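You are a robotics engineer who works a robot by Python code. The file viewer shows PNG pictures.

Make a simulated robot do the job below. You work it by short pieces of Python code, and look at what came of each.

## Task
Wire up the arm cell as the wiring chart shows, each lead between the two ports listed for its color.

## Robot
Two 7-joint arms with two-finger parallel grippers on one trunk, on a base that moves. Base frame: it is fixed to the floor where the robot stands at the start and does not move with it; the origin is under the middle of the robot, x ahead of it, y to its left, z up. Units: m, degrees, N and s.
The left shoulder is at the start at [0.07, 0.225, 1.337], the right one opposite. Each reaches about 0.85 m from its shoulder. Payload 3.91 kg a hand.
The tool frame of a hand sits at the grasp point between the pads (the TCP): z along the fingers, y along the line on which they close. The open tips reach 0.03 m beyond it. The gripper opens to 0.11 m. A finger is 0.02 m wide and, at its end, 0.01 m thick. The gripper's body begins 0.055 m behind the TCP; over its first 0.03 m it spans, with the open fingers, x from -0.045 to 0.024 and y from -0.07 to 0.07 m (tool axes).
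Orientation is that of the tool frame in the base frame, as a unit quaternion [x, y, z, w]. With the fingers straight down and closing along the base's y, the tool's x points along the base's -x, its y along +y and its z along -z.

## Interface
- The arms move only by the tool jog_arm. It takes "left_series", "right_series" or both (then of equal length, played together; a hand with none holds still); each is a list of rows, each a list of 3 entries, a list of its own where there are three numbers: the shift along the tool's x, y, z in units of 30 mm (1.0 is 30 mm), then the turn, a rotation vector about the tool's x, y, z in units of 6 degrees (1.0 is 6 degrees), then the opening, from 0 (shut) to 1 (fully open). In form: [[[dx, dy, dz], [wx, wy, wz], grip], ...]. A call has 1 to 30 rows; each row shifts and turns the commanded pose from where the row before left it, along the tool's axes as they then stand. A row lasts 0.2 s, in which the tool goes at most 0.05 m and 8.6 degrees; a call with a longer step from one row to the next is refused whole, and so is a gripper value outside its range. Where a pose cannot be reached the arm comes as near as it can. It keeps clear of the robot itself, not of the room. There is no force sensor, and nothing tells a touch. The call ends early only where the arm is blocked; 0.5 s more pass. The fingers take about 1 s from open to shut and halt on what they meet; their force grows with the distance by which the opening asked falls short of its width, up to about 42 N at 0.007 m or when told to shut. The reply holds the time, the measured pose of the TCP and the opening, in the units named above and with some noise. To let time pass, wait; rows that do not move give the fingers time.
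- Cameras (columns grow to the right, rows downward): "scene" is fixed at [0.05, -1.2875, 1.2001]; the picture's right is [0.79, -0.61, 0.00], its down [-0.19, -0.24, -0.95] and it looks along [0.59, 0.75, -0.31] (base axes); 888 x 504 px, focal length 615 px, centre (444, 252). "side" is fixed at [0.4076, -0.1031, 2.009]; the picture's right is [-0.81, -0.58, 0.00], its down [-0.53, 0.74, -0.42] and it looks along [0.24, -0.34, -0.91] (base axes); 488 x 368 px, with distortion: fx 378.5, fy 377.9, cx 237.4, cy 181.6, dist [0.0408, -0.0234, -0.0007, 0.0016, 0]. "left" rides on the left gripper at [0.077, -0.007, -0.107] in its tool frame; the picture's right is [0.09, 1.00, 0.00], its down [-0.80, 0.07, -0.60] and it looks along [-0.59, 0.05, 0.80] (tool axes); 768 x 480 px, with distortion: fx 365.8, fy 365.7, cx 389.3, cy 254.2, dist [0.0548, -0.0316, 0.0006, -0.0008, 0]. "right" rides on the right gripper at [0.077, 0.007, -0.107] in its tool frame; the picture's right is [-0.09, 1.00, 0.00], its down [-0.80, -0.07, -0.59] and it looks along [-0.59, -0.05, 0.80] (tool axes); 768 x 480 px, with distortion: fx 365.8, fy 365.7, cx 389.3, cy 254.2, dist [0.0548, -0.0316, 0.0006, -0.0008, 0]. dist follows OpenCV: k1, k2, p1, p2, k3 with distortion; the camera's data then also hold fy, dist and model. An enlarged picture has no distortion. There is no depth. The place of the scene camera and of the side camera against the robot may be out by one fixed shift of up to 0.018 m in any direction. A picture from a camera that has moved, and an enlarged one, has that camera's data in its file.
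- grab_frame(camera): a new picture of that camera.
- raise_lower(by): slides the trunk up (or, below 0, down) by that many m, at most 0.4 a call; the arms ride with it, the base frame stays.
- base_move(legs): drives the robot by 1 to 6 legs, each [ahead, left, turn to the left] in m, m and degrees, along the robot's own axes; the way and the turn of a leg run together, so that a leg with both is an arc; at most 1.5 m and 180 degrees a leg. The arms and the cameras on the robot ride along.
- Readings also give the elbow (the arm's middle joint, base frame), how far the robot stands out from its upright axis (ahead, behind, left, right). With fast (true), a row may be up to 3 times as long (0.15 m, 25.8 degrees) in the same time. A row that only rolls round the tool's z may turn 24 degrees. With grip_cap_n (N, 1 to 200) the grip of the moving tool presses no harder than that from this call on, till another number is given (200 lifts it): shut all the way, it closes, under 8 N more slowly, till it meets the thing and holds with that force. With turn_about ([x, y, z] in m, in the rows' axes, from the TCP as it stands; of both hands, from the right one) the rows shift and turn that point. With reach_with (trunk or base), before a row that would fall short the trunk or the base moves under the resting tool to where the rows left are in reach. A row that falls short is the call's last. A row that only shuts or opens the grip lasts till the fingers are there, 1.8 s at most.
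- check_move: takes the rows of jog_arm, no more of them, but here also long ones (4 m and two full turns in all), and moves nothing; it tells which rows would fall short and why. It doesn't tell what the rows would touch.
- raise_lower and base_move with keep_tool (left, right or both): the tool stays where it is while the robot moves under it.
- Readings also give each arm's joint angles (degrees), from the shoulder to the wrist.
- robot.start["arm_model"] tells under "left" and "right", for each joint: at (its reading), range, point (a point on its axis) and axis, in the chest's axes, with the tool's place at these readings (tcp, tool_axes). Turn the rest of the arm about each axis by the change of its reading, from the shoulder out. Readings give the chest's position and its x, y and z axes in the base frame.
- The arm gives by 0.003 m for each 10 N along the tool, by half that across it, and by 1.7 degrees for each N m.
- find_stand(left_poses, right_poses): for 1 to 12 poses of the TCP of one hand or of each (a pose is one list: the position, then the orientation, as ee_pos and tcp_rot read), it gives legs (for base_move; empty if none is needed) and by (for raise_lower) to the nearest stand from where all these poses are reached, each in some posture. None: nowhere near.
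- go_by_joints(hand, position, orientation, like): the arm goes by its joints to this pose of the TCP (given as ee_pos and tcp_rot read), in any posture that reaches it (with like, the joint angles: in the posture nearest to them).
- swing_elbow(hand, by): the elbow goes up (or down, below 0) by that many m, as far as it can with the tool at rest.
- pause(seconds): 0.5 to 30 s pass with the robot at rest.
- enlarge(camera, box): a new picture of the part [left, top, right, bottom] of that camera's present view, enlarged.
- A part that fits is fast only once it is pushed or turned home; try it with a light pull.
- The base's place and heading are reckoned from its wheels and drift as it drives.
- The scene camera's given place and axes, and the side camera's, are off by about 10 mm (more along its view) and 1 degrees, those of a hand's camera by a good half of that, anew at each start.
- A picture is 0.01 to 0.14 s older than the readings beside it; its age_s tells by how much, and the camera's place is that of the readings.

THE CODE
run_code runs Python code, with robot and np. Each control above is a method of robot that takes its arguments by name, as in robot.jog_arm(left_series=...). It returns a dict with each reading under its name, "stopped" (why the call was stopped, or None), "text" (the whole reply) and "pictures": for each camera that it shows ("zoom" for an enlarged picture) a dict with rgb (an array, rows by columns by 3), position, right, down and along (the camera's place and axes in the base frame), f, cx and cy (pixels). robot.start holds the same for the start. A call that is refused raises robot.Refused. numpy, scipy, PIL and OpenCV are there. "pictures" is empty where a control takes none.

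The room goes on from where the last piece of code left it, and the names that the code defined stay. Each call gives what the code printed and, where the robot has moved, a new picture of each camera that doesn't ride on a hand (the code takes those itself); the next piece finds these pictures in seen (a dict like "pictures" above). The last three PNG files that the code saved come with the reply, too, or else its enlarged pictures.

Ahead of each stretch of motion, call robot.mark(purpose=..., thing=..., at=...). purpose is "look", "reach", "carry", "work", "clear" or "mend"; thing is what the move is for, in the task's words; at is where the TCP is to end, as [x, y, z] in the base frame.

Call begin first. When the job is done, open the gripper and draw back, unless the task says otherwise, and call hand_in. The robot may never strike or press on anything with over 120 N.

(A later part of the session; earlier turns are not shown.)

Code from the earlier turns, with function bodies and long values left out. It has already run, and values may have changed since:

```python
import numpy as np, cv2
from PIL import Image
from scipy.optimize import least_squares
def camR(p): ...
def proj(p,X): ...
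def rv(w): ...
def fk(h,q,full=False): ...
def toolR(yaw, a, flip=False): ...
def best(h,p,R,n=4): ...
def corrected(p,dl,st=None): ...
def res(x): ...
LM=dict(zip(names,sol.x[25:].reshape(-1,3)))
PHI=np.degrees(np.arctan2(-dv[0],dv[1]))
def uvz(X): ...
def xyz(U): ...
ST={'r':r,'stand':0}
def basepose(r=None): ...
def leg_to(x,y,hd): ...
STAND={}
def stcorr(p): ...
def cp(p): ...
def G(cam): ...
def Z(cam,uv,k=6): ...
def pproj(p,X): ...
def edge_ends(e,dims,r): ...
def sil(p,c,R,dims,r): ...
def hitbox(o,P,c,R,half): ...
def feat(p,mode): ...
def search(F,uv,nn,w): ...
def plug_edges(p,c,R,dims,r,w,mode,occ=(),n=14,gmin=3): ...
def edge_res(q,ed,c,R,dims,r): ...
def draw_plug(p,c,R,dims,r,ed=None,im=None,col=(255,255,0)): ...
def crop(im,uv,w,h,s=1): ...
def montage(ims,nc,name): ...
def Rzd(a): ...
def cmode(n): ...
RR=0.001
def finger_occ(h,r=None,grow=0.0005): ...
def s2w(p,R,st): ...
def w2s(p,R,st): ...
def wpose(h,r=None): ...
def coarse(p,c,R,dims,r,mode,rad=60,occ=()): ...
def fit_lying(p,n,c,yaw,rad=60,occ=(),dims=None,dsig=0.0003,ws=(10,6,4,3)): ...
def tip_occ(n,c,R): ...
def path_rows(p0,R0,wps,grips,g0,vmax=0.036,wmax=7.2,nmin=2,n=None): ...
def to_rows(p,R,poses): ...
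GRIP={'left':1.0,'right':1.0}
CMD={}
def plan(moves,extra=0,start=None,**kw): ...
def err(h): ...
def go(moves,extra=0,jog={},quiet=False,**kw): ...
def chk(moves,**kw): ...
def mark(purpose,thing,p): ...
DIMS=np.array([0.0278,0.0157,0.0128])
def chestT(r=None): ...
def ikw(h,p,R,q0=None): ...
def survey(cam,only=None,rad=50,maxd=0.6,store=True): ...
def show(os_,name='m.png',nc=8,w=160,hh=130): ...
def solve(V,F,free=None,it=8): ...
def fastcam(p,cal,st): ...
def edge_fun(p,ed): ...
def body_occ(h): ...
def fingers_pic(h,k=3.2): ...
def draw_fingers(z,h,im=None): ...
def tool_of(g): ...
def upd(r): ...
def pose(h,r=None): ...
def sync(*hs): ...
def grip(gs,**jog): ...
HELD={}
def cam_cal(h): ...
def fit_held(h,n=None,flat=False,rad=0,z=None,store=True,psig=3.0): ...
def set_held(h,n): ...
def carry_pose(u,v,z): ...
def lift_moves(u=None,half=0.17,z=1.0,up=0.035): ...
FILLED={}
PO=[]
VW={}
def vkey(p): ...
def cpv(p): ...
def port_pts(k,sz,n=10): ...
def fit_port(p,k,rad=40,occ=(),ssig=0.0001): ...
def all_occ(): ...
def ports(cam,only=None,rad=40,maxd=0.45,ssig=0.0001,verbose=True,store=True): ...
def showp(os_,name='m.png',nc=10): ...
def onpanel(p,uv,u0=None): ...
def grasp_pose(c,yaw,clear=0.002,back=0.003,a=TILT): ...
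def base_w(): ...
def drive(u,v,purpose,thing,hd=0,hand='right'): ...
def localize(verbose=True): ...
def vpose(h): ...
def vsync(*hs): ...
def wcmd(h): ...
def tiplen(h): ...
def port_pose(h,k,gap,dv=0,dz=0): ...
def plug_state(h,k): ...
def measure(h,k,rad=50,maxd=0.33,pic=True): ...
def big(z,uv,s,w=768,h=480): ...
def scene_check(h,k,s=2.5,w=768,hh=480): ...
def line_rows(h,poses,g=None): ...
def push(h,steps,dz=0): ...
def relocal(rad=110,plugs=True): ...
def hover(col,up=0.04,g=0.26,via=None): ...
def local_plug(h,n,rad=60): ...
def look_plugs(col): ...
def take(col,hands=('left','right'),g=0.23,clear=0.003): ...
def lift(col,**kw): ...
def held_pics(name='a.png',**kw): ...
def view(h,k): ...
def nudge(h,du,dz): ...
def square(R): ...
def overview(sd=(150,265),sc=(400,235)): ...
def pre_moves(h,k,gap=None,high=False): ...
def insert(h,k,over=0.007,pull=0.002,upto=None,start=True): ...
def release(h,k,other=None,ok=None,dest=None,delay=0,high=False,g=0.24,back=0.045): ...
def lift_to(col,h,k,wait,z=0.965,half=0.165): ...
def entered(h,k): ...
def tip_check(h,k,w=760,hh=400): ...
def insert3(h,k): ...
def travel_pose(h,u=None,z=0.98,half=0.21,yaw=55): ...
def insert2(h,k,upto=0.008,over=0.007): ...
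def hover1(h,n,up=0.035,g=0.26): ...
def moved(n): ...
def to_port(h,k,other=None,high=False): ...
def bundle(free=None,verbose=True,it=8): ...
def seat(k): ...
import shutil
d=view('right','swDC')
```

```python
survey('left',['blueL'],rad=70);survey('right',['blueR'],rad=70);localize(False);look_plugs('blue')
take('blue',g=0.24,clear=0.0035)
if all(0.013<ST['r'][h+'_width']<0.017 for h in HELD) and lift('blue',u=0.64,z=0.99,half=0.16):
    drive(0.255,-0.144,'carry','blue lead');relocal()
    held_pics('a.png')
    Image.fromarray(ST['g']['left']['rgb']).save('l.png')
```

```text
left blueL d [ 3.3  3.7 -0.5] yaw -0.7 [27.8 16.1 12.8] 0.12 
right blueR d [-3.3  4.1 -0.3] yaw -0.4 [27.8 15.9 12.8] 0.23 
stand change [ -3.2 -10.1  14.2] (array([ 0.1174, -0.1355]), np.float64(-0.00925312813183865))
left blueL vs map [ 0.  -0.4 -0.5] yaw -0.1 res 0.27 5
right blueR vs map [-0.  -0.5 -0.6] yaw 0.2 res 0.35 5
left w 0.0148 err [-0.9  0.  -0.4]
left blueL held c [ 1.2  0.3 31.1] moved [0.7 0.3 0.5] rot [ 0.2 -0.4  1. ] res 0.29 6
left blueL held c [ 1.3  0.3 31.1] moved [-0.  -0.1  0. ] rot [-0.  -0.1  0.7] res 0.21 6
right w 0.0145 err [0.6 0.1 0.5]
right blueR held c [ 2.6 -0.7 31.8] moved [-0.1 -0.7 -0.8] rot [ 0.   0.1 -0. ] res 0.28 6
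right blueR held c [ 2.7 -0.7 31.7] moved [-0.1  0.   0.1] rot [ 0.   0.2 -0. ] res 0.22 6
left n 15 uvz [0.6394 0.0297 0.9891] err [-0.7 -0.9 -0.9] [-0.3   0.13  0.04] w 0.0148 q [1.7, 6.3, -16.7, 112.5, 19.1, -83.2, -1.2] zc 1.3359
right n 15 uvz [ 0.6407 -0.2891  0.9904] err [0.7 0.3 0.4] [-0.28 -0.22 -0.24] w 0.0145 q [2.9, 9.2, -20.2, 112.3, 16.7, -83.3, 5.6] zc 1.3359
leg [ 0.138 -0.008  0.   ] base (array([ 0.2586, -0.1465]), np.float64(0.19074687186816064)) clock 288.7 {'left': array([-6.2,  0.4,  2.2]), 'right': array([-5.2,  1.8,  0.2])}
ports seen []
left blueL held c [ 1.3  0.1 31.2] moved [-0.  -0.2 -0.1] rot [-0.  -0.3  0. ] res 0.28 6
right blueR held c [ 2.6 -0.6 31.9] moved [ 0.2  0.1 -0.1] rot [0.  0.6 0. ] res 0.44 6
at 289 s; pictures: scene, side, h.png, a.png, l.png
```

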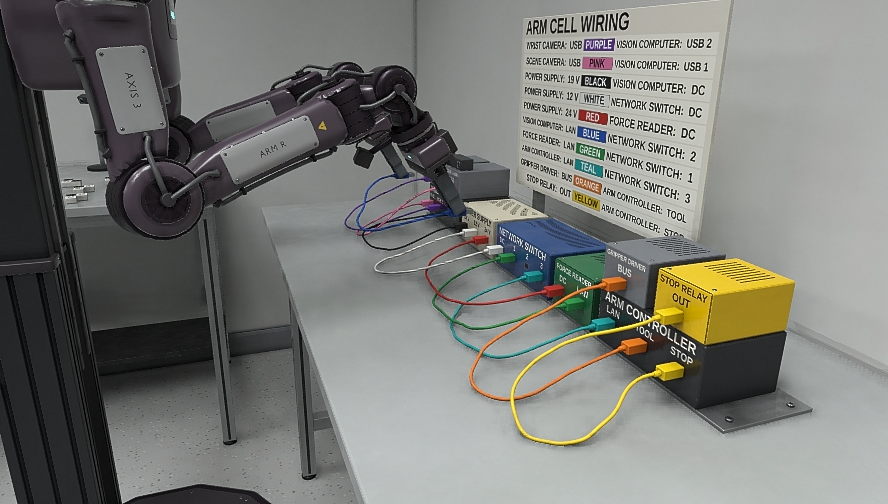

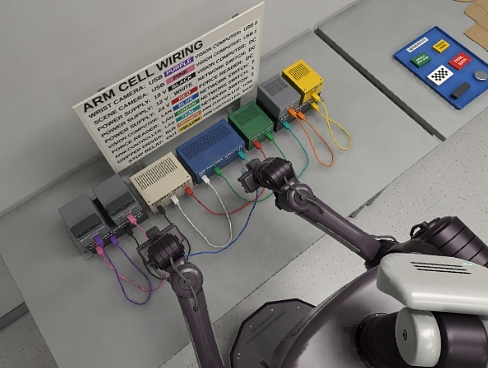

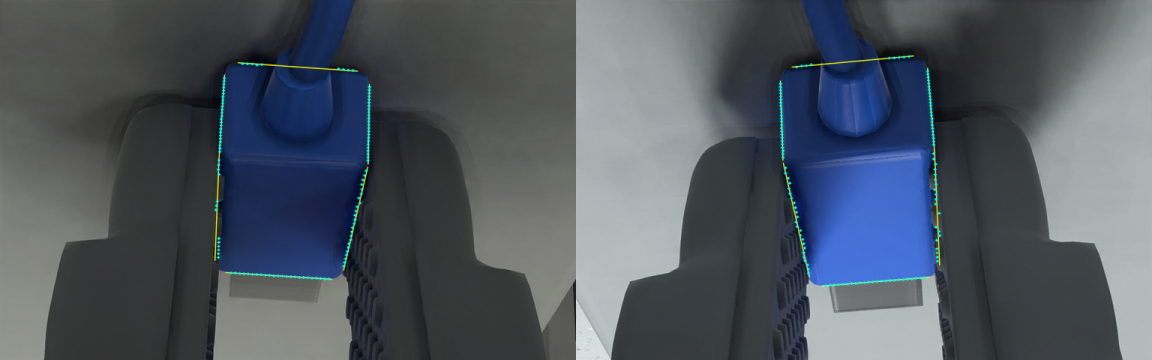

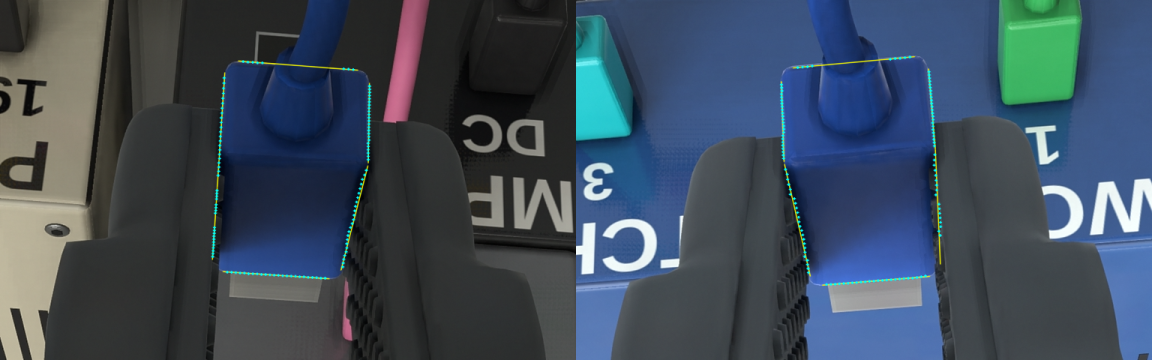

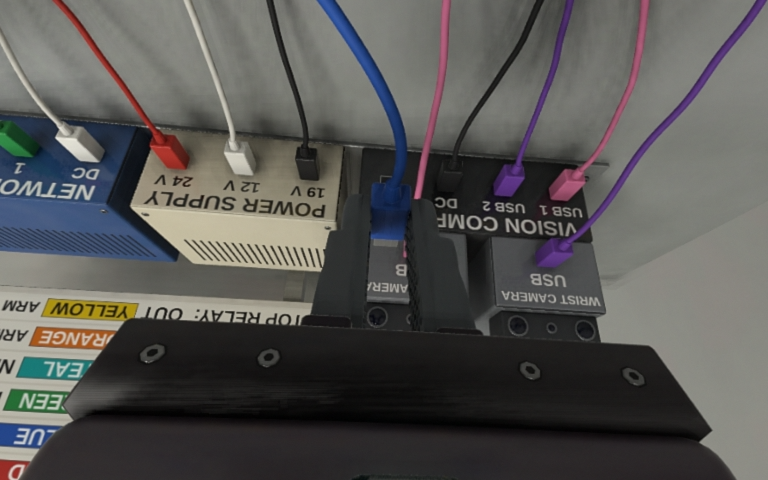

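```python
def seated(cam,rad=70,maxd=0.33,store=True):
    g=ST['g'][cam];q=cpv(g);occ=all_occ();out=[];R=Rzd(PHI)
    for k,n in FILLED.items():
        if n[:5] in('black','white'): continue
        c=LM[k]+xyz([-0.014,0,0]);Xc=(c-q['position'])@camR(q)
        if Xc[2]<0.03 or abs(Xc[0]/Xc[2])>0.95 or abs(Xc[1]/Xc[2])>0.65 or np.linalg.norm(Xc)>maxd: continue
        cor=np.array([[a,b,d] for a in(-1,1) for b in(-1,1) for d in(-1,1)])*DIMS/2@R.T+c
        if any(hitbox(q['position'],cor,*o[:3])[0].any() for o in occ): continue
        z=Z(cam,proj(q,c)[0],4);z['vk']=vkey(g);qz=cp(z);Rc=camR(qz);B=Rc[:,:2].T
        c1=coarse(z,c,R,DIMS,RR,'chroma',rad);x=np.zeros(2)
        for w in(8,5,3):
            ed=plug_edges(z,c1+x@B,R,DIMS,RR,w,'chroma',[],n=16)
            x=least_squares(lambda x:edge_res(qz,ed,c1+x@B,R,DIMS,RR),x,loss='soft_l1',f_scale=1,x_scale=1e-3).x
        e=np.abs(edge_res(qz,ed,c1+x@B,R,DIMS,RR));good=np.median(e)<1.5
        X=c1+x@B+xyz([0.014,0,0]);out.append('%s%s %.1f%s'%(k,(uvz(X-LM[k])*1000).round(1),np.median(e),'' if good else ' BAD'))
        if good and store: PO.append(dict(p=z,k=k,uv=pproj(qz,X)[0]))
    print(cam,'; '.join(out))
seated('left');seated('right');localize(False);vsync()
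pl,Rl=port_pose('left','vcLAN',0.016);pr,Rr=port_pose('right','sw2',0.016)
mv={'left':[(pl+xyz([-0.035,-0.02,0.055]),Rl,0),(pl+xyz([-0.012,-0.016,0.01]),Rl,0),(pl,Rl,0)],
    'right':[(pr+xyz([-0.035,0.002,0.055]),Rr,0),(pr+xyz([-0.012,0,0.01]),Rr,0),(pr,Rr,0)]}
chk(mv,vmax=0.025);print(uvz(wcmd('left')[0]),uvz(pl))
```

```text
left wrist[-0.2 -0.3 -0.5] 0.2
right sw3[ 0.4 -0.2  1. ] 0.3
stand change [ 1.2  5.6 -7.4] (array([ 0.2581, -0.1408]), np.float64(-0.23432064050586732))
{'left_series': 7, 'right_series': 7} every row is in reach
[0.7751 0.0234 0.9921] [0.8575 0.0275 0.8887]
at 289 s; pictures: scene, side, 1408_zoom.png, 1409_zoom.png
```

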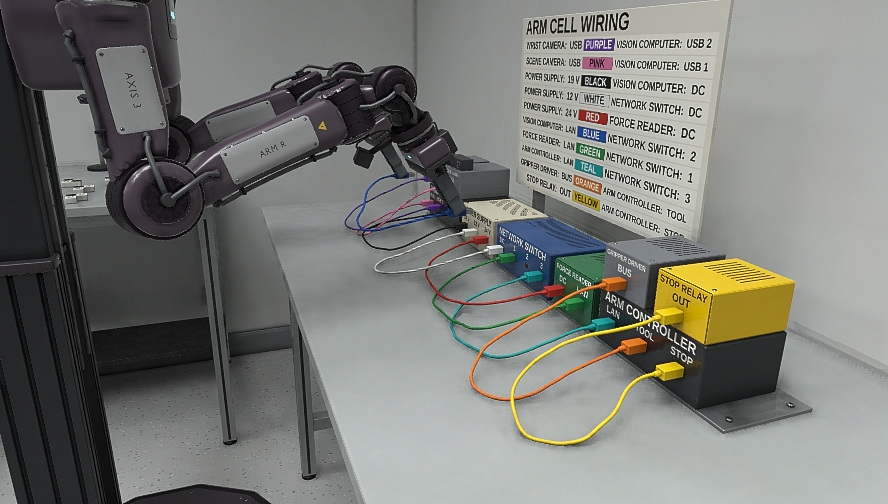

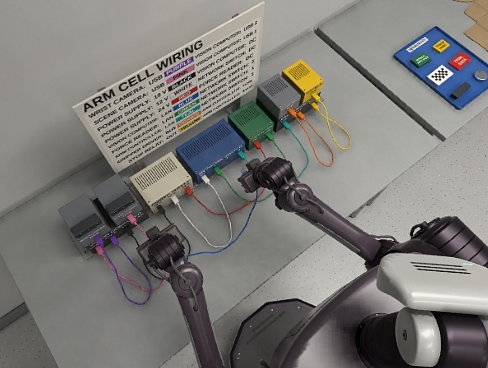

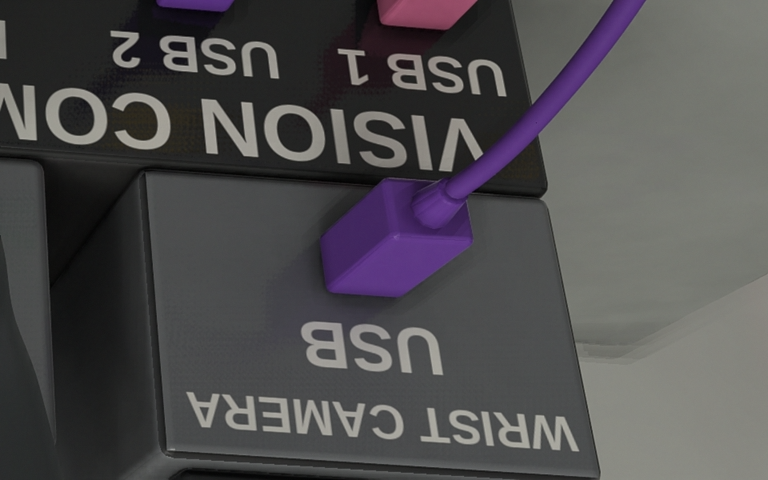

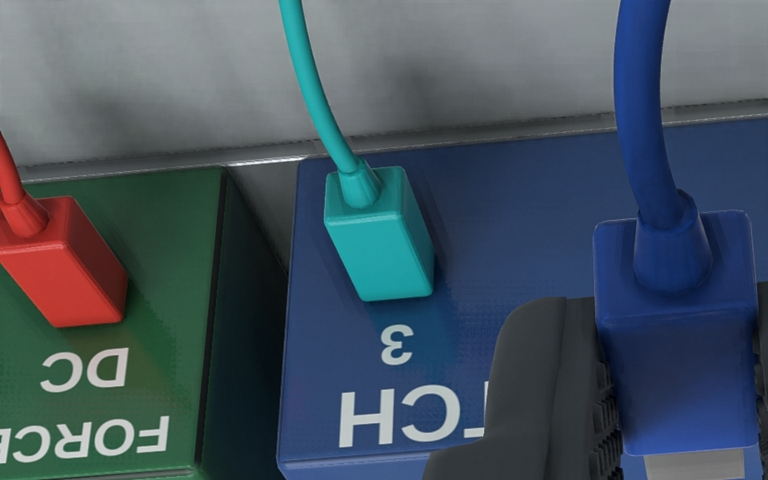

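```python
seated('left',maxd=0.42);seated('right',maxd=0.42);localize(False);vsync()
pl,Rl=port_pose('left','vcLAN',0.016);pr,Rr=port_pose('right','sw2',0.016)
mv={'left':[(pl+xyz([-0.035,-0.02,0.055]),Rl,0),(pl+xyz([-0.012,-0.016,0.01]),Rl,0),(pl,Rl,0)],
    'right':[(pr+xyz([-0.035,0.002,0.055]),Rr,0),(pr+xyz([-0.012,0,0.01]),Rr,0),(pr,Rr,0)]}
mark('carry','blue lead, plugs for VISION COMPUTER LAN and NETWORK SWITCH 2',pl);go(mv,vmax=0.025)
seated('left');view('left','vcLAN')
z=Z('scene',proj(cp(G('scene')),LM['scam']+xyz([-0.05,0,-0.02]))[0]);Image.fromarray(z['rgb']).save('a.png')
```

```text
left usb1[ 0.1 -0.3  0.3] 0.2; wrist[ 0.1 -0.1  0.1] 0.2; usb2[0.1 0.3 0.2] 0.1; 24V[-0.1  0.2 -0.2] 0.2
right sw3[-0.1  0.2 -0.3] 0.4; acLAN[-0.2 -0.8 -0.3] 0.4; bus[-0.1 -1.1  0. ] 0.5; frLAN[-0.2 -0.6 -0.3] 0.2; 24V[-0.   0.7 -0.1] 0.2; frDC[-0.1 -0.1 -0.3] 0.5
stand change [-0.6 -2.4  3. ] (array([ 0.2583, -0.1433]), np.float64(-0.06233733843843581))
left n 7 uvz [0.8607 0.0249 0.8851] err [ 3.1 -2.8 -3.6] [ 0.08  0.09 -0.09] w 0.0147 q [12.0, -2.2, -8.6, 82.2, 11.1, -64.9, -2.4] zc 1.3358
right n 7 uvz [ 0.8578 -0.3102  0.8907] err [0.5 1.6 1.1] [ 0.    0.01 -0.02] w 0.0145 q [11.0, -0.5, -10.0, 84.0, 8.8, -64.0, 1.3] zc 1.3358
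left usb1[-0.2 -1.4 -0.7] 0.3; usb2[-0.3 -0.8 -0.8] 0.3
left ports vcLAN:0.2 | bad [] vw [-0.1  0.9 -0.8 -1.2  2.5 -2.1]
left blueL held c [ 1.2  0.1 31.3] moved [ 0.2  0.  -0.1] rot [-0.  -0.1  0. ] res 0.21 6
left blueL -> vcLAN tip du,dv,dz [-12.88  -2.21  -2.39] body gap 25.88 rpy [ 0.03 -0.03  0.09]
scene says plug is off by du,dz [-0.53  0.51] res 0.09 edges 3 px/mm 5.5
at 291 s; pictures: scene, side, h.png, a.png
```

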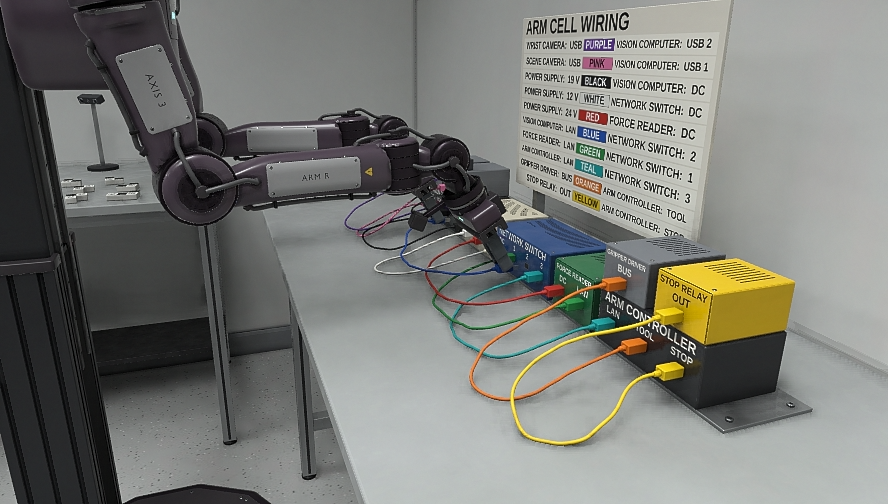

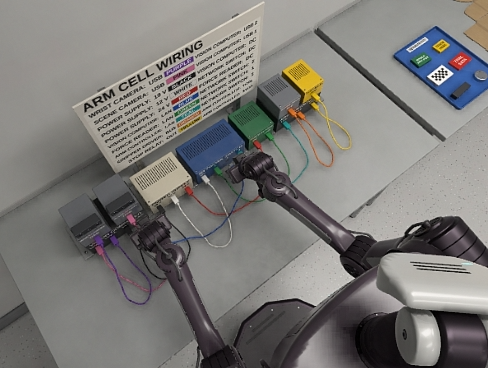

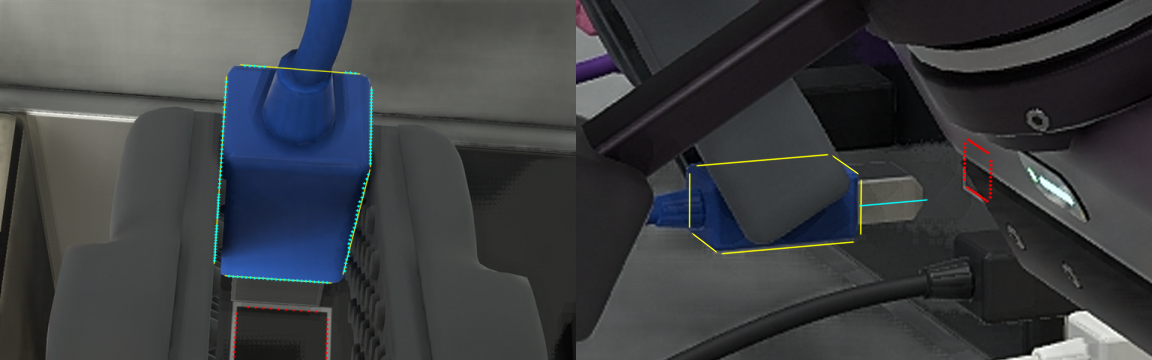

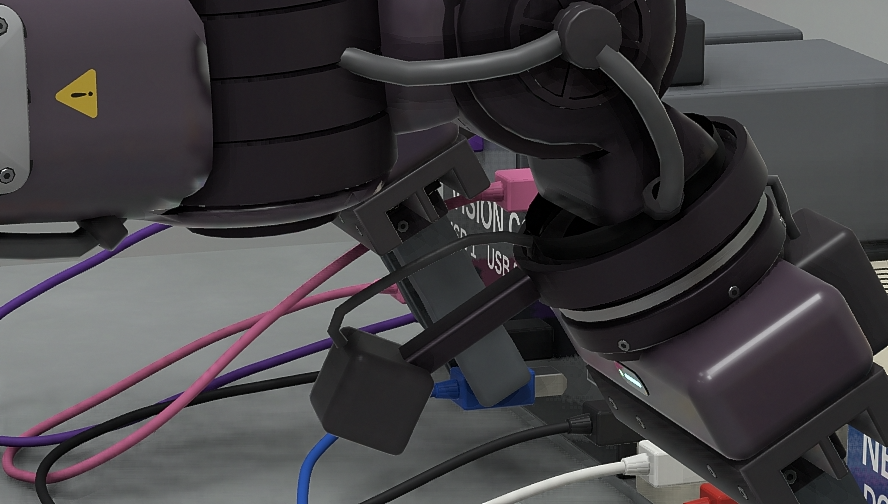

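```python
nudge('left',-0.6,0.48)
_measure=measure
def measure(h,k,**kw):
    seated(h);return _measure(h,k,**kw)
insert2('left','vcLAN',over=0.0075)
z=Z('scene',proj(cp(G('scene')),LM['scam']+xyz([-0.05,0,-0.02]))[0]);Image.fromarray(z['rgb']).save('a.png')
```

```text
err [-0.4  0.3  0.2] [-0.02  0.57 -0.38] 0.0147 293.0
left usb1[ 0.2 -1.   0.2] 0.3; usb2[ 0.1 -0.3  0.1] 0.3
left ports  | bad [] vw [-1.   0.  -1.6 -0.1  2.2 -1.6]
left blueL held c [ 1.4  0.1 31.1] moved [ 0.4 -0.  -0.4] rot [-0.  0.  0.] res 0.23 6
left blueL -> vcLAN tip du,dv,dz [ 6.24 -0.66  0.1 ] body gap 6.76 rpy [-0.08  0.6  -0.23]
left blueL -> vcLAN tip du,dv,dz [ 5.84 -0.64  0.51] body gap 7.16 rpy [-0.09  0.57 -0.23]
err [ 1.6 -0.7 -0.6] [-0.12  0.21 -0.43] 0.0147 294.7
left usb1[-0.3 -1.2 -0.8] 0.4; usb2[-0.4 -0.8 -0.9] 0.4
left ports  | bad [] vw [-0.3  0.9 -1.1 -1.   1.7 -0.6]
left blueL held c [ 1.4  0.1 31. ] moved [ 0.3 -0.  -0.4] rot [-0.   0.1  0. ] res 0.26 6
left blueL -> vcLAN tip du,dv,dz [12.41 -0.9   0.34] body gap 0.59 rpy [-0.11  0.25 -0.32]
scene says plug is off by du,dz [ 0.68 -0.05] res 0.17 edges 2 px/mm 5.5
at 295 s; pictures: scene, side, h.png, a.png
```

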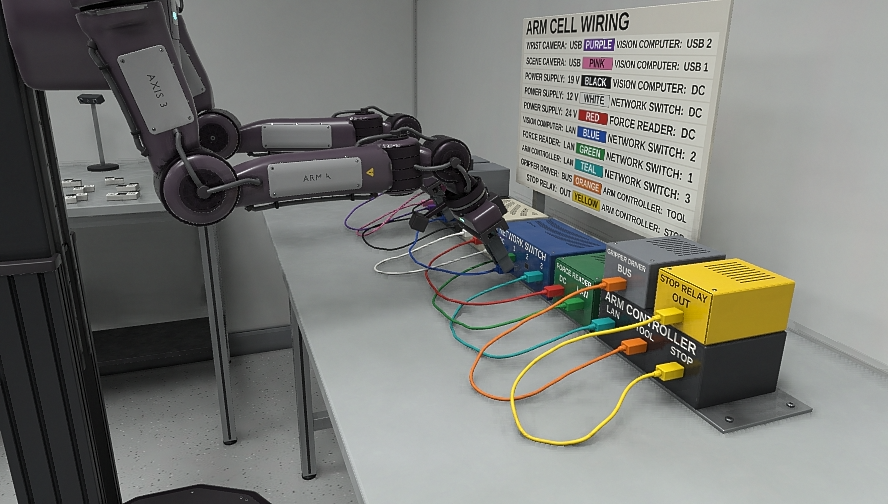

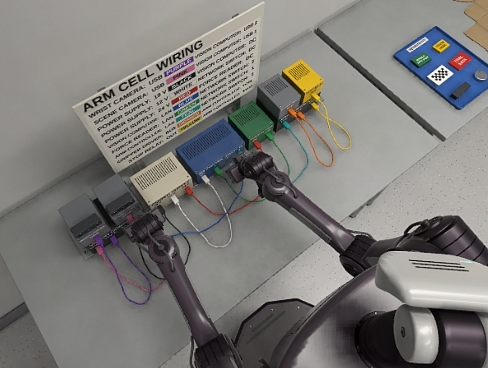

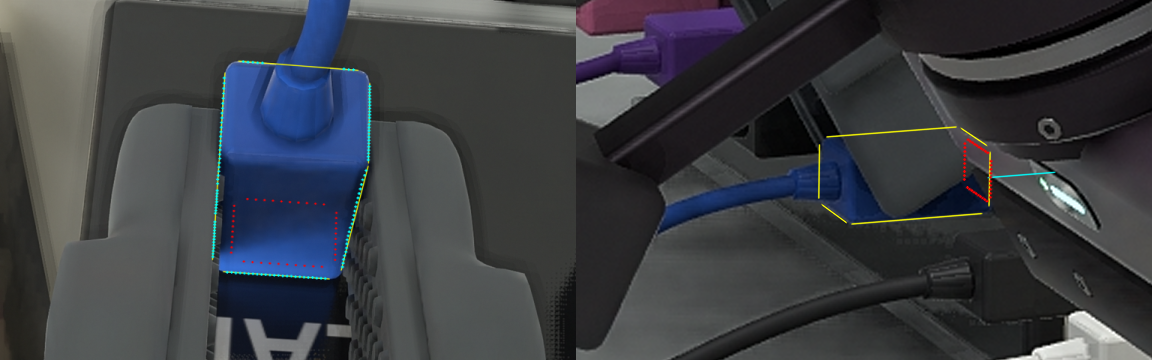

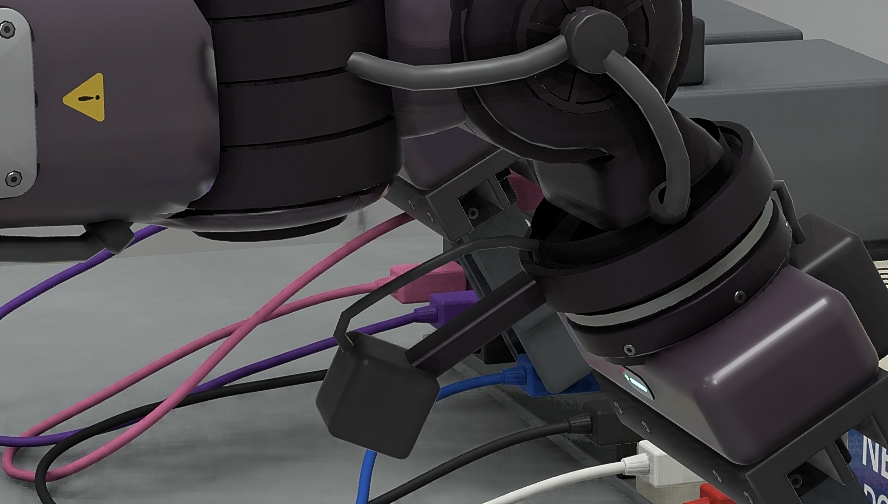

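```python
def finish(h,k,g,dest):
    vsync(h);p,R=wcmd(h);n=HELD[h]['n'];GRIP[h]=g
    mv={h:[(p-R[:,2]*0.03,R,g),(p-R[:,2]*0.11,R,g),(*dest,1.0)]};rows,ends=plan(mv,vmax=0.03)
    rows[h+'_series'].insert(0,[[0,0,0],[0,0,0],g]);t=robot.check_move(**rows)['text']
    if 'every row' not in t: GRIP[h]=0;print(t);return False
    mark('clear',n[:-1]+' lead',dest[0]);r=robot.jog_arm(**rows);FILLED[k]=n;HELD.pop(h);upd(r);CMD[h]=ends[h][0];GRIP[h]=1.0;print(h,err(h)[0].round(1),r[h+'_width']);return True
if finish('left','vcLAN',0.19,carry_pose(0.70,0.05,1.06)): view('right','sw2')
```

```text
left [-0.4  3.9 -1.7] 0.11
right sw1[-0.1 -0.8 -0.1] 0.3; frLAN[-0.2  1.  -0.7] 0.3; frDC[-0.2  0.8 -0.5] 0.2
right ports  | bad [] vw [ 0.1  0.3 -1.8 -0.3  1.2 -2.5]
right blueR held c [ 2.6 -0.7 32. ] moved [ 0.1 -0.1 -0.1] rot [-0.  -0.6  0. ] res 0.23 6
right blueR -> sw2 tip du,dv,dz [-15.4    1.6    0.53] body gap 28.4 rpy [-0.03 -0.48  0.11]
scene says plug is off by du,dz [0.18 0.09] res 0.06 edges 3 px/mm 5.5
at 298 s; pictures: scene, side, h.png
```

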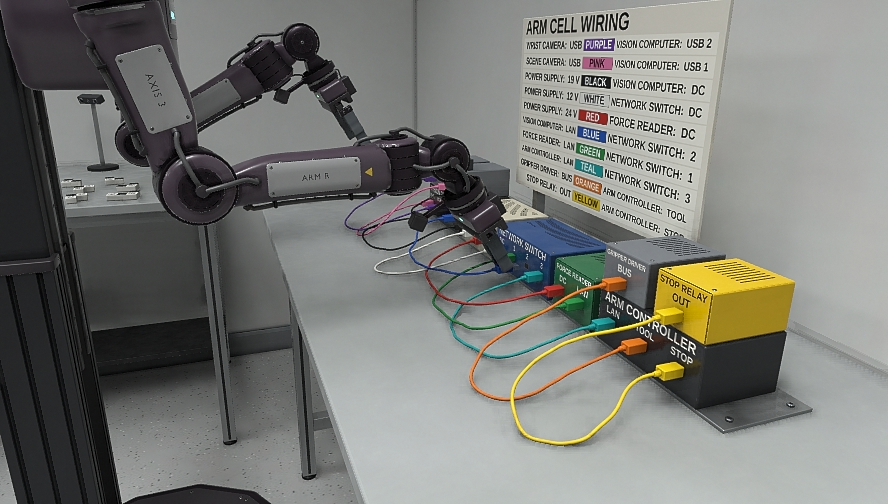

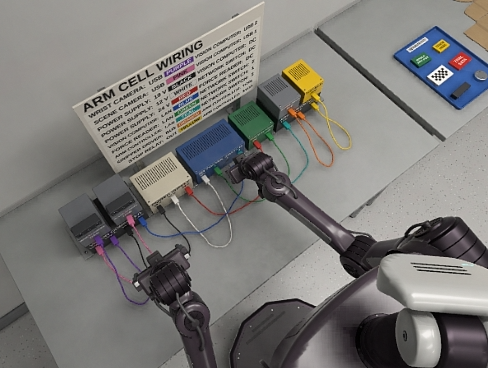

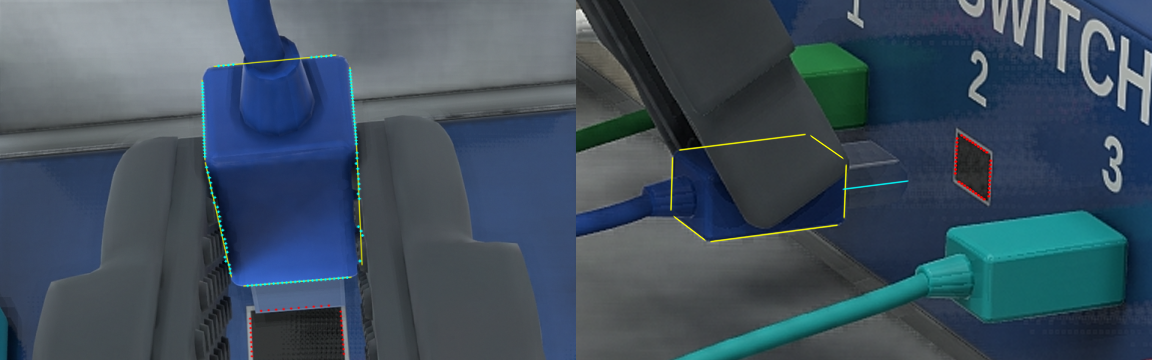

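```python
nudge('right',0.1,0.08)
insert2('right','sw2',over=0.0075)
```

```text
err [-0.2 -1.4 -0.3] [0.21 0.39 0.2 ] 0.0145 299.7
right sw3[ 0.1 -0.6  0.3] 0.2; sw1[ 0.1 -1.7  0.4] 0.4; frDC[ 0.1 -0.2  0.3] 0.3
right ports  | bad [] vw [ 0.6 -0.2 -1.7  0.5  2.4 -0.3]
right blueR held c [ 2.6 -0.7 32. ] moved [-0.1  0.  -0.1] rot [-0.  -0.1  0. ] res 0.24 6
right blueR -> sw2 tip du,dv,dz [ 5.9   0.03 -0.11] body gap 7.1 rpy [0.23 0.28 0.33]
right blueR -> sw2 tip du,dv,dz [ 6.    0.03 -0.08] body gap 7.0 rpy [0.23 0.43 0.33]
err [ 4.3 -1.1  0.6] [ 0.26 -0.01  0.18] 0.0145 301.5
right sw3[ 0.6 -0.1  1.4] 0.2; sw1[ 0.6 -1.1  1.6] 0.4; frDC[0.6 0.4 1.3] 0.3
right ports  | bad [] vw [ 0.1 -1.2 -1.6  1.6  1.9 -1.1]
right blueR held c [ 2.6 -0.7 31.9] moved [-0.2  0.  -0. ] rot [-0.   0.2  0. ] res 0.28 6
right blueR -> sw2 tip du,dv,dz [13.08  0.06 -0.14] body gap -0.08 rpy [0.25 0.25 0.31]
scene says plug is off by du,dz [0.41 0.01] res 0.22 edges 3 px/mm 5.5
at 301 s; pictures: scene, side, h.png
```

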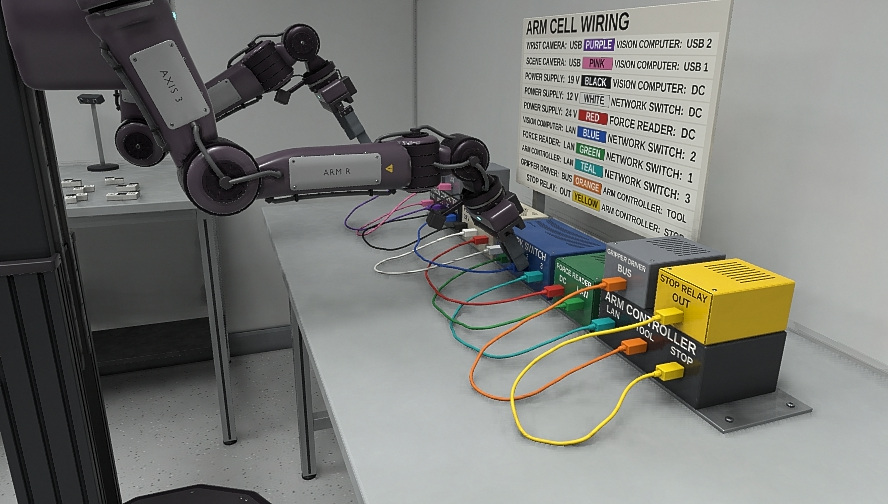

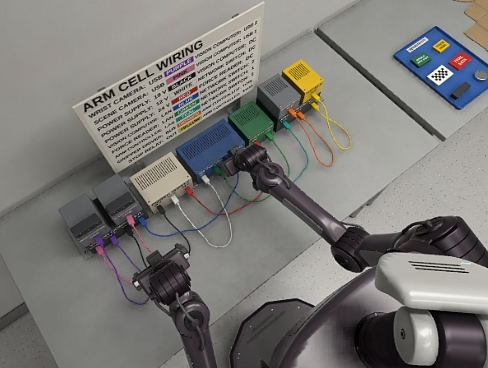

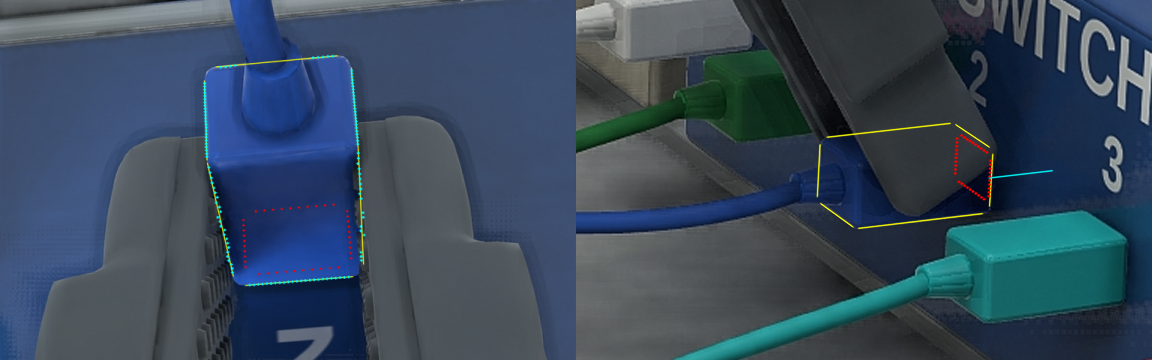

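```python
finish('right','sw2',0.24,carry_pose(0.70,-0.33,1.06))
order=['wrist','scam','usb1','usb2','vcDC','vcLAN','19V','12V','24V','swDC','sw1','sw2','sw3','frDC','frLAN','acLAN','tool','stop','bus','out']
montage([seat(k) for k in order],5,'a.png')
a=robot.enlarge(camera='side',box=[55,45,385,315])['pictures']['zoom'];Image.fromarray(cv2.resize(a['rgb'],None,fx=2,fy=2,interpolation=cv2.INTER_CUBIC)).save('s.png')
montage([cv2.rotate(ST['g'][h]['rgb'],cv2.ROTATE_180) for h in('left','right')],2,'h.png')
```

```text
right [-2.9  1.   1.3] 0.11
wrist purpleL gap -0.17 dz 0.32 inl 0.91 | scam pinkR gap 0.22 dz 1.61 inl 0.41 | usb1 pinkL gap -0.37 dz 0.06 inl 0.92 | usb2 purpleR gap -0.12 dz 0.11 inl 0.99 | vcDC blackL gap -0.53 dz 0.01 inl 0.94 | vcLAN blueL gap -0.02 dz 0.37 inl 0.99 | 19V blackR gap -0.33 dz -0.06 inl 0.85 | 12V whiteL gap -0.19 dz 0.01 inl 0.58 | 24V redL gap -0.21 dz -0.06 inl 0.99 | swDC whiteR gap -0.01 dz 0.18 inl 0.63 | sw1 greenL gap -0.35 dz -0.04 inl 0.94 | sw2 blueR gap -0.00 dz 0.22 inl 0.77 | sw3 tealL gap 0.02 dz 0.11 inl 0.81 | frDC redR gap -0.15 dz 0.05 inl 0.96 | frLAN greenR gap -0.08 dz 0.06 inl 0.70 | acLAN tealR gap -0.16 dz 0.10 inl 0.78 | tool orangeR gap -0.23 dz 0.02 inl 0.98 | stop yellowR gap -0.02 dz 0.08 inl 1.00 | bus orangeL gap -0.04 dz 0.19 inl 0.97 | out yellowL gap -0.03 dz -0.13 inl 0.72 |
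at 305 s; pictures: scene, side, a.png, s.png, h.png
```

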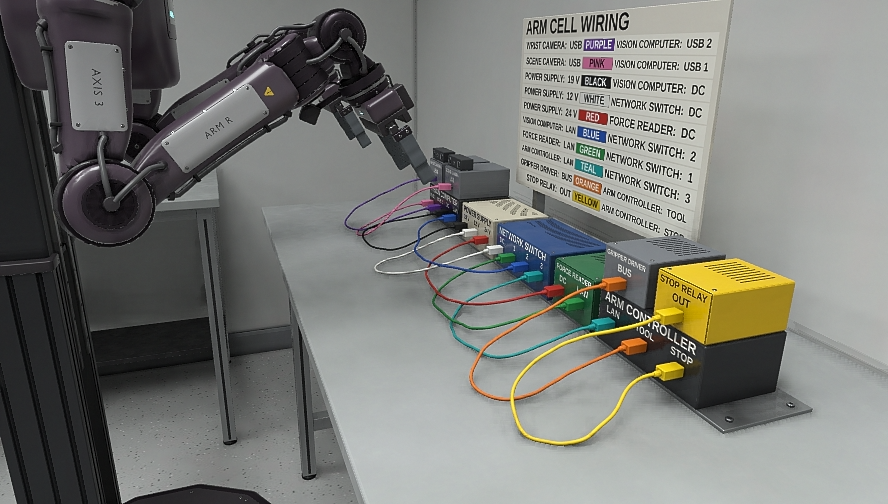

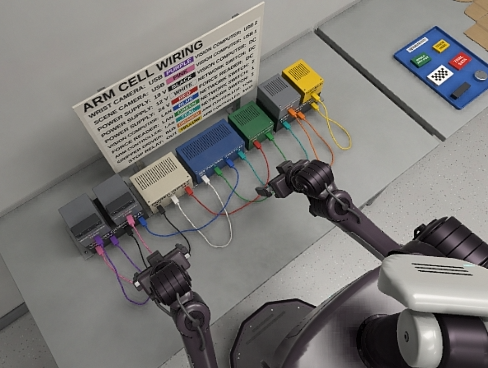

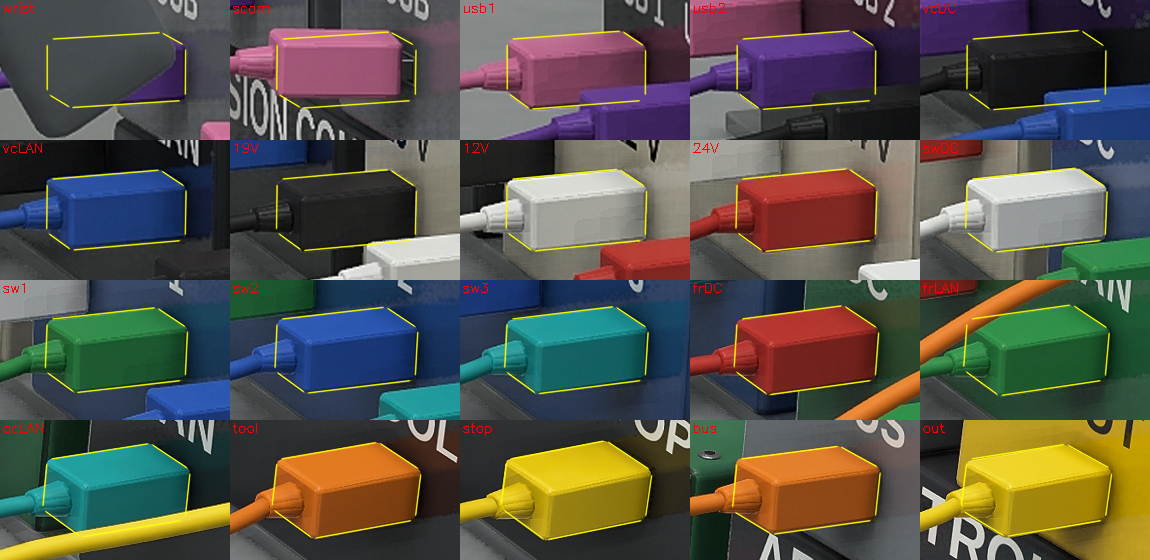

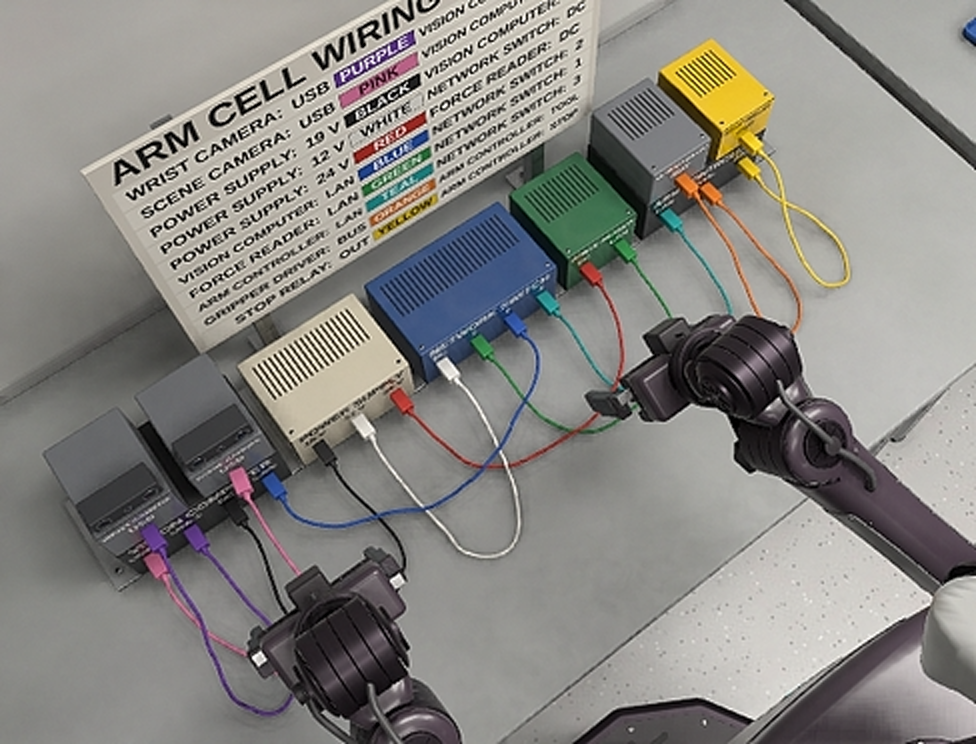

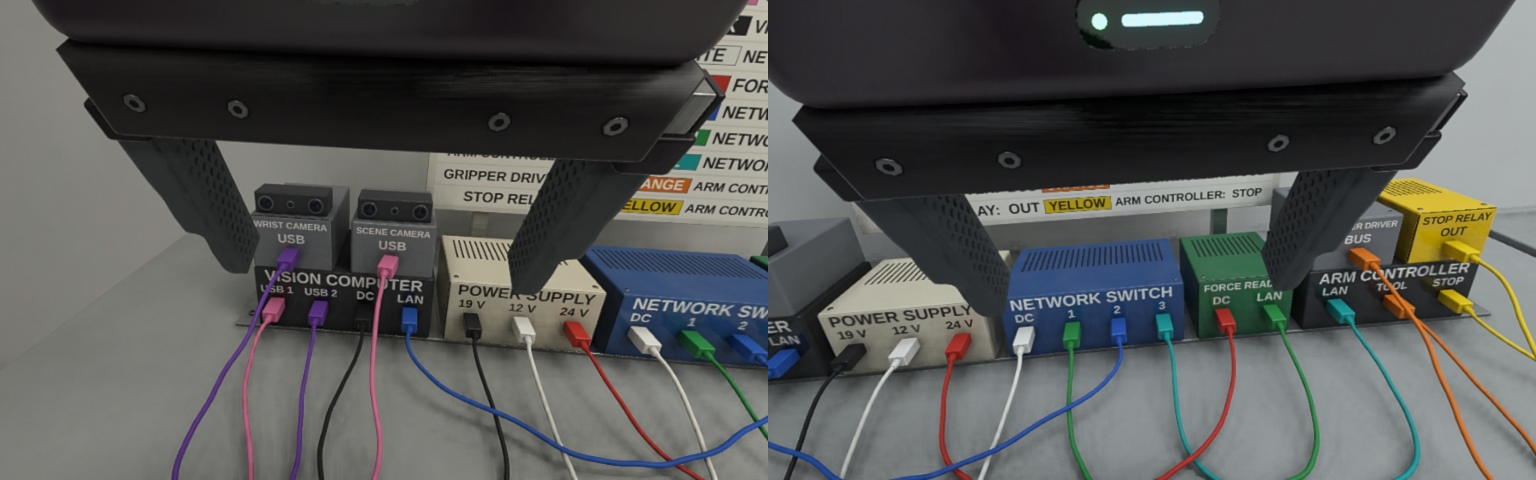

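```python
FILLED.pop('scam');seated('left',maxd=0.45);seated('right',maxd=0.45);localize(False);FILLED['scam']='pinkR'
def fit_free(k,cams_,x0=None,occ=()):
    c0=LM[k]+xyz([-0.014,0,0]);R0=Rzd(PHI);zs=[]
    for cam in cams_:
        g=G(cam);z=Z(cam,proj(cpv(g),c0)[0],6)
        if cam in('left','right'):
            z['vk']=vkey(g);q=cpv(z);z=dict(z);q0=cp(z)
            # fold the view correction into the picture's own data
            Rd=camR(q)@camR(q0).T;st=STAND[z['stand']];Q=rv([0,0,st[2]]);Rn=Q.T@Rd@Q@camR(z);z['right'],z['down'],z['along']=Rn.T
            z['position']=z['position']+Q.T@(q['position']-cp(z)['position'])
        zs.append(z)
    x=np.array([-0.002,0,0.001,0,0.06,0]) if x0 is None else x0
    P=lambda x:(c0+R0@x[:3],R0@rv(x[3:]))
    for w in(12,8,5,3,3):
        eds=[plug_edges(z,*P(x),DIMS,RR,w,'chroma',occ,n=20) for z in zs]
        f=lambda x:np.concatenate([edge_res(cp(z),ed,*P(x),DIMS,RR) for z,ed in zip(zs,eds)]+[x[3:]/0.3])
        x=least_squares(f,x,loss='soft_l1',f_scale=0.6,x_scale=[1e-3]*3+[0.03]*3).x
    print(k,'offset mm',(x[:3]*1000).round(2),'rpy',np.degrees(x[3:]).round(1),[np.median(np.abs(edge_res(cp(z),ed,*P(x),DIMS,RR))).round(2) for z,ed in zip(zs,eds)])
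    ims=[]
    for z in zs:
        q=cp(z);dep=(c0-q['position'])@q['along'];b=big(z,pproj(q,c0)[0],8*dep*1000/z['f'],420,340);b.pop('R0',None);ims.append(draw_plug(b,*P(x),DIMS,RR))
    montage(ims,len(ims),'a.png');return x,P(x)
xs,(cs,Rs_)=fit_free('scam',['scene','left','side'])
```

```text
left usb1[-0.1  0.7 -0.2] 0.2; wrist[-0.2  0.8 -0.3] 0.1; usb2[-0.2  1.1 -0.2] 0.1; vcLAN[-0.1  1.1 -0.1] 0.3
right sw3[-0.  -0.1 -0.1] 0.3; sw1[-0.  -0.5 -0. ] 0.1; frLAN[-0. -0. -0.] 0.1; frDC[0.  0.1 0. ] 0.2; sw2[ 0.  -0.3  0.1] 0.2
stand change [-1.3 -0.6  1.5] (array([ 0.2572, -0.1443]), np.float64(0.021545918259096908))
scam offset mm [-1.36  3.27  0.87] rpy [ -0.7   2.3 -10.7] [np.float64(0.25), np.float64(0.31), np.float64(0.47)]
at 305 s; pictures: a.png
```

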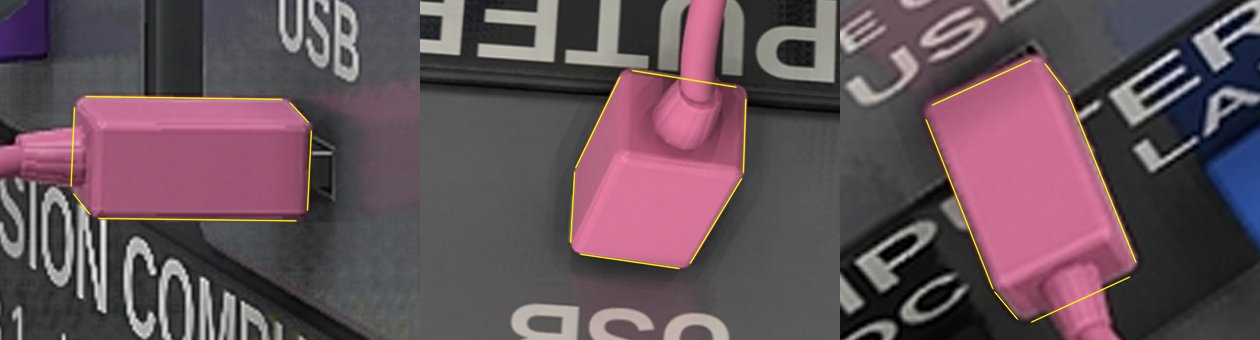

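```python
FILLED.pop('scam');PTYPE_skip=True
cg=LM['scam']+xyz([-0.0155,0.0005,0.0008]);pg,Rg=grasp_pose(cg,PHI,clear=0.003,back=0.004)
vsync('left');mv={'left':[(pg-Rg[:,2]*0.075,Rg,0.36),(pg-Rg[:,2]*0.035,Rg,0.33)]};chk(mv,vmax=0.025)
mark('mend','pink lead, plug in SCENE CAMERA USB',pg);go(mv,vmax=0.025)
seated('left');bundle([vkey(ST['g']['left'])],verbose=False);print(VW[vkey(ST['g']['left'])]*1000)
xs2,_=fit_free('scam',['left','scene'],x0=xs,occ=finger_occ('left')+finger_occ('right'))
print(uvz(vpose('left')[0]-(pg-Rg[:,2]*0.035))*1000)
Image.fromarray(fingers_pic('left')).save('h.png')
```

```text
{'left_series': 10} every row is in reach
left n 10 uvz [0.8686 0.0521 0.9843] err [1.  1.  0.7] [0.12 0.46 0.35] w 0.0362 q [15.9, -0.4, -6.6, 93.1, 12.1, -79.3, -5.2] zc 1.3355
left usb1[0.  0.3 0.1] 0.2; wrist[0.  0.4 0.2] 0.3; usb2[-0.   0.6  0.1] 0.3; vcLAN[0.1 0.4 0.2] 0.3
[-0.4783 -0.3367 -0.0526 -0.6522  0.1049  0.5917]
scam offset mm [-1.55  3.19  0.88] rpy [ -0.8   1.8 -10.8] [np.float64(0.24), np.float64(0.32)]
[0.8336 0.6233 0.5517]
at 307 s; pictures: scene, side, a.png, h.png
```

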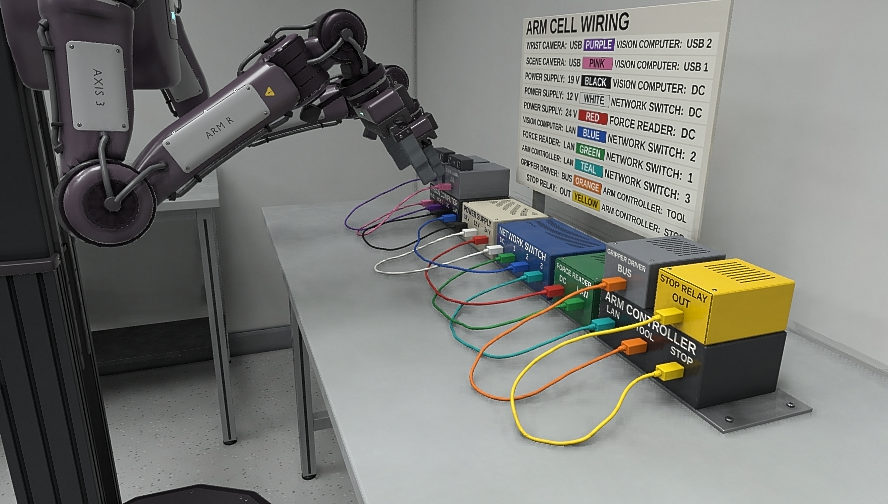

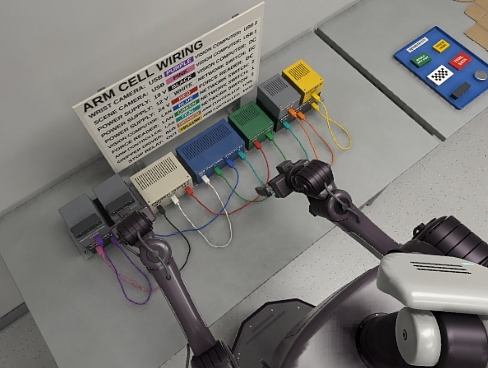

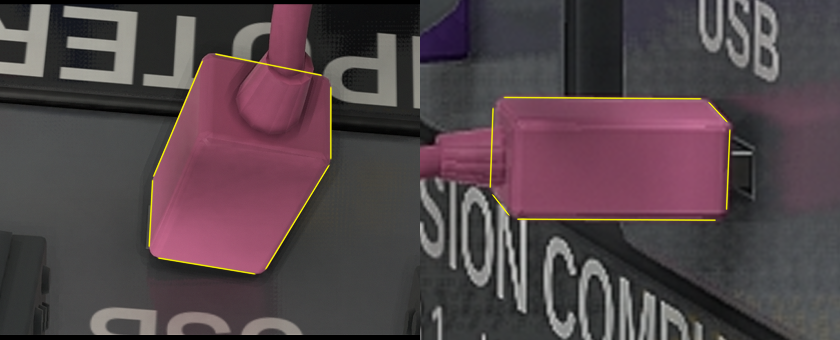

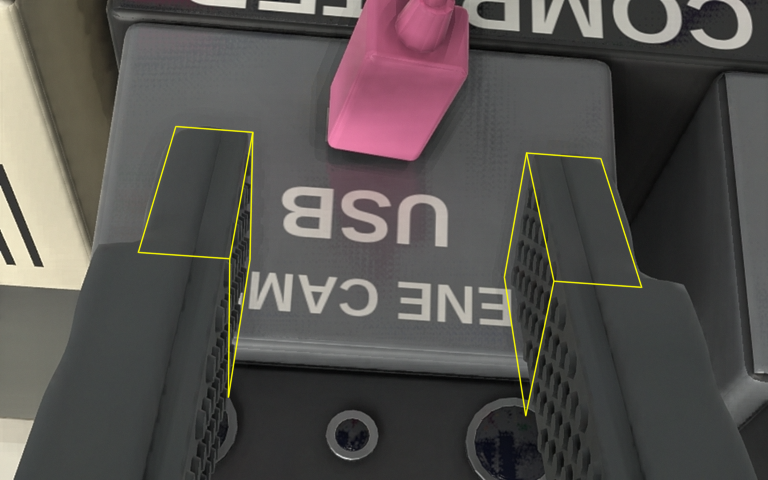

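```python
vsync('left');pg,Rg=grasp_pose(LM['scam']+xyz([-0.0155,0.0,0.0008]),PHI,clear=0.003,back=0.004)
rows,ends=plan({'left':[(pg,Rg,0.33)]},vmax=0.012);rows['left_series'].append([[0,0,0],[0,0,0],0.0]);CMD['left']=ends['left'][0];GRIP['left']=0.0
r=upd(robot.jog_arm(**rows));print(r['left_width'],err('left'))
tp,tR=wcmd('left');HELD['left']=dict(n='pinkR',c=tR.T@(LM['scam']+xyz([-0.0155,0,0.0008])-tp),R=tR.T@Rzd(PHI)@rv([0,0.03,0]))
fit_held('left',rad=25);d=view('left','scam')
```

```text
0.0144 (array([ 0.3781, -0.4268,  0.2458]), array([-0.1153, -0.3429, -0.1108]))
left pinkR held c [-0.9  1.1 37.6] moved [ 6.   1.1 -4.4] rot [ 0. -4. -0.] res 0.22 6
left usb1[ 0.1 -0.3  0.1] 0.1; wrist[ 0.1 -0.3  0.1] 0.3; usb2[ 0.1 -0.   0.1] 0.1; vcLAN[0.1 0.  0.3] 0.5
left ports  | bad [] vw [-0.  -0.4 -0.5 -1.4  0.1  0.5]
left pinkR held c [-1.   1.1 37.8] moved [ 0.1 -0.  -0.1] rot [ 0.  -0.1 -0. ] res 0.26 6
left pinkR -> scam tip du,dv,dz [13.48  0.52 -2.35] body gap -4.48 rpy [-0.05 -2.77 -0.12]
scene says plug is off by du,dz [-6.23  5.36] res 0.32 edges 2 px/mm 5.5
at 309 s; pictures: scene, side, h.png
```

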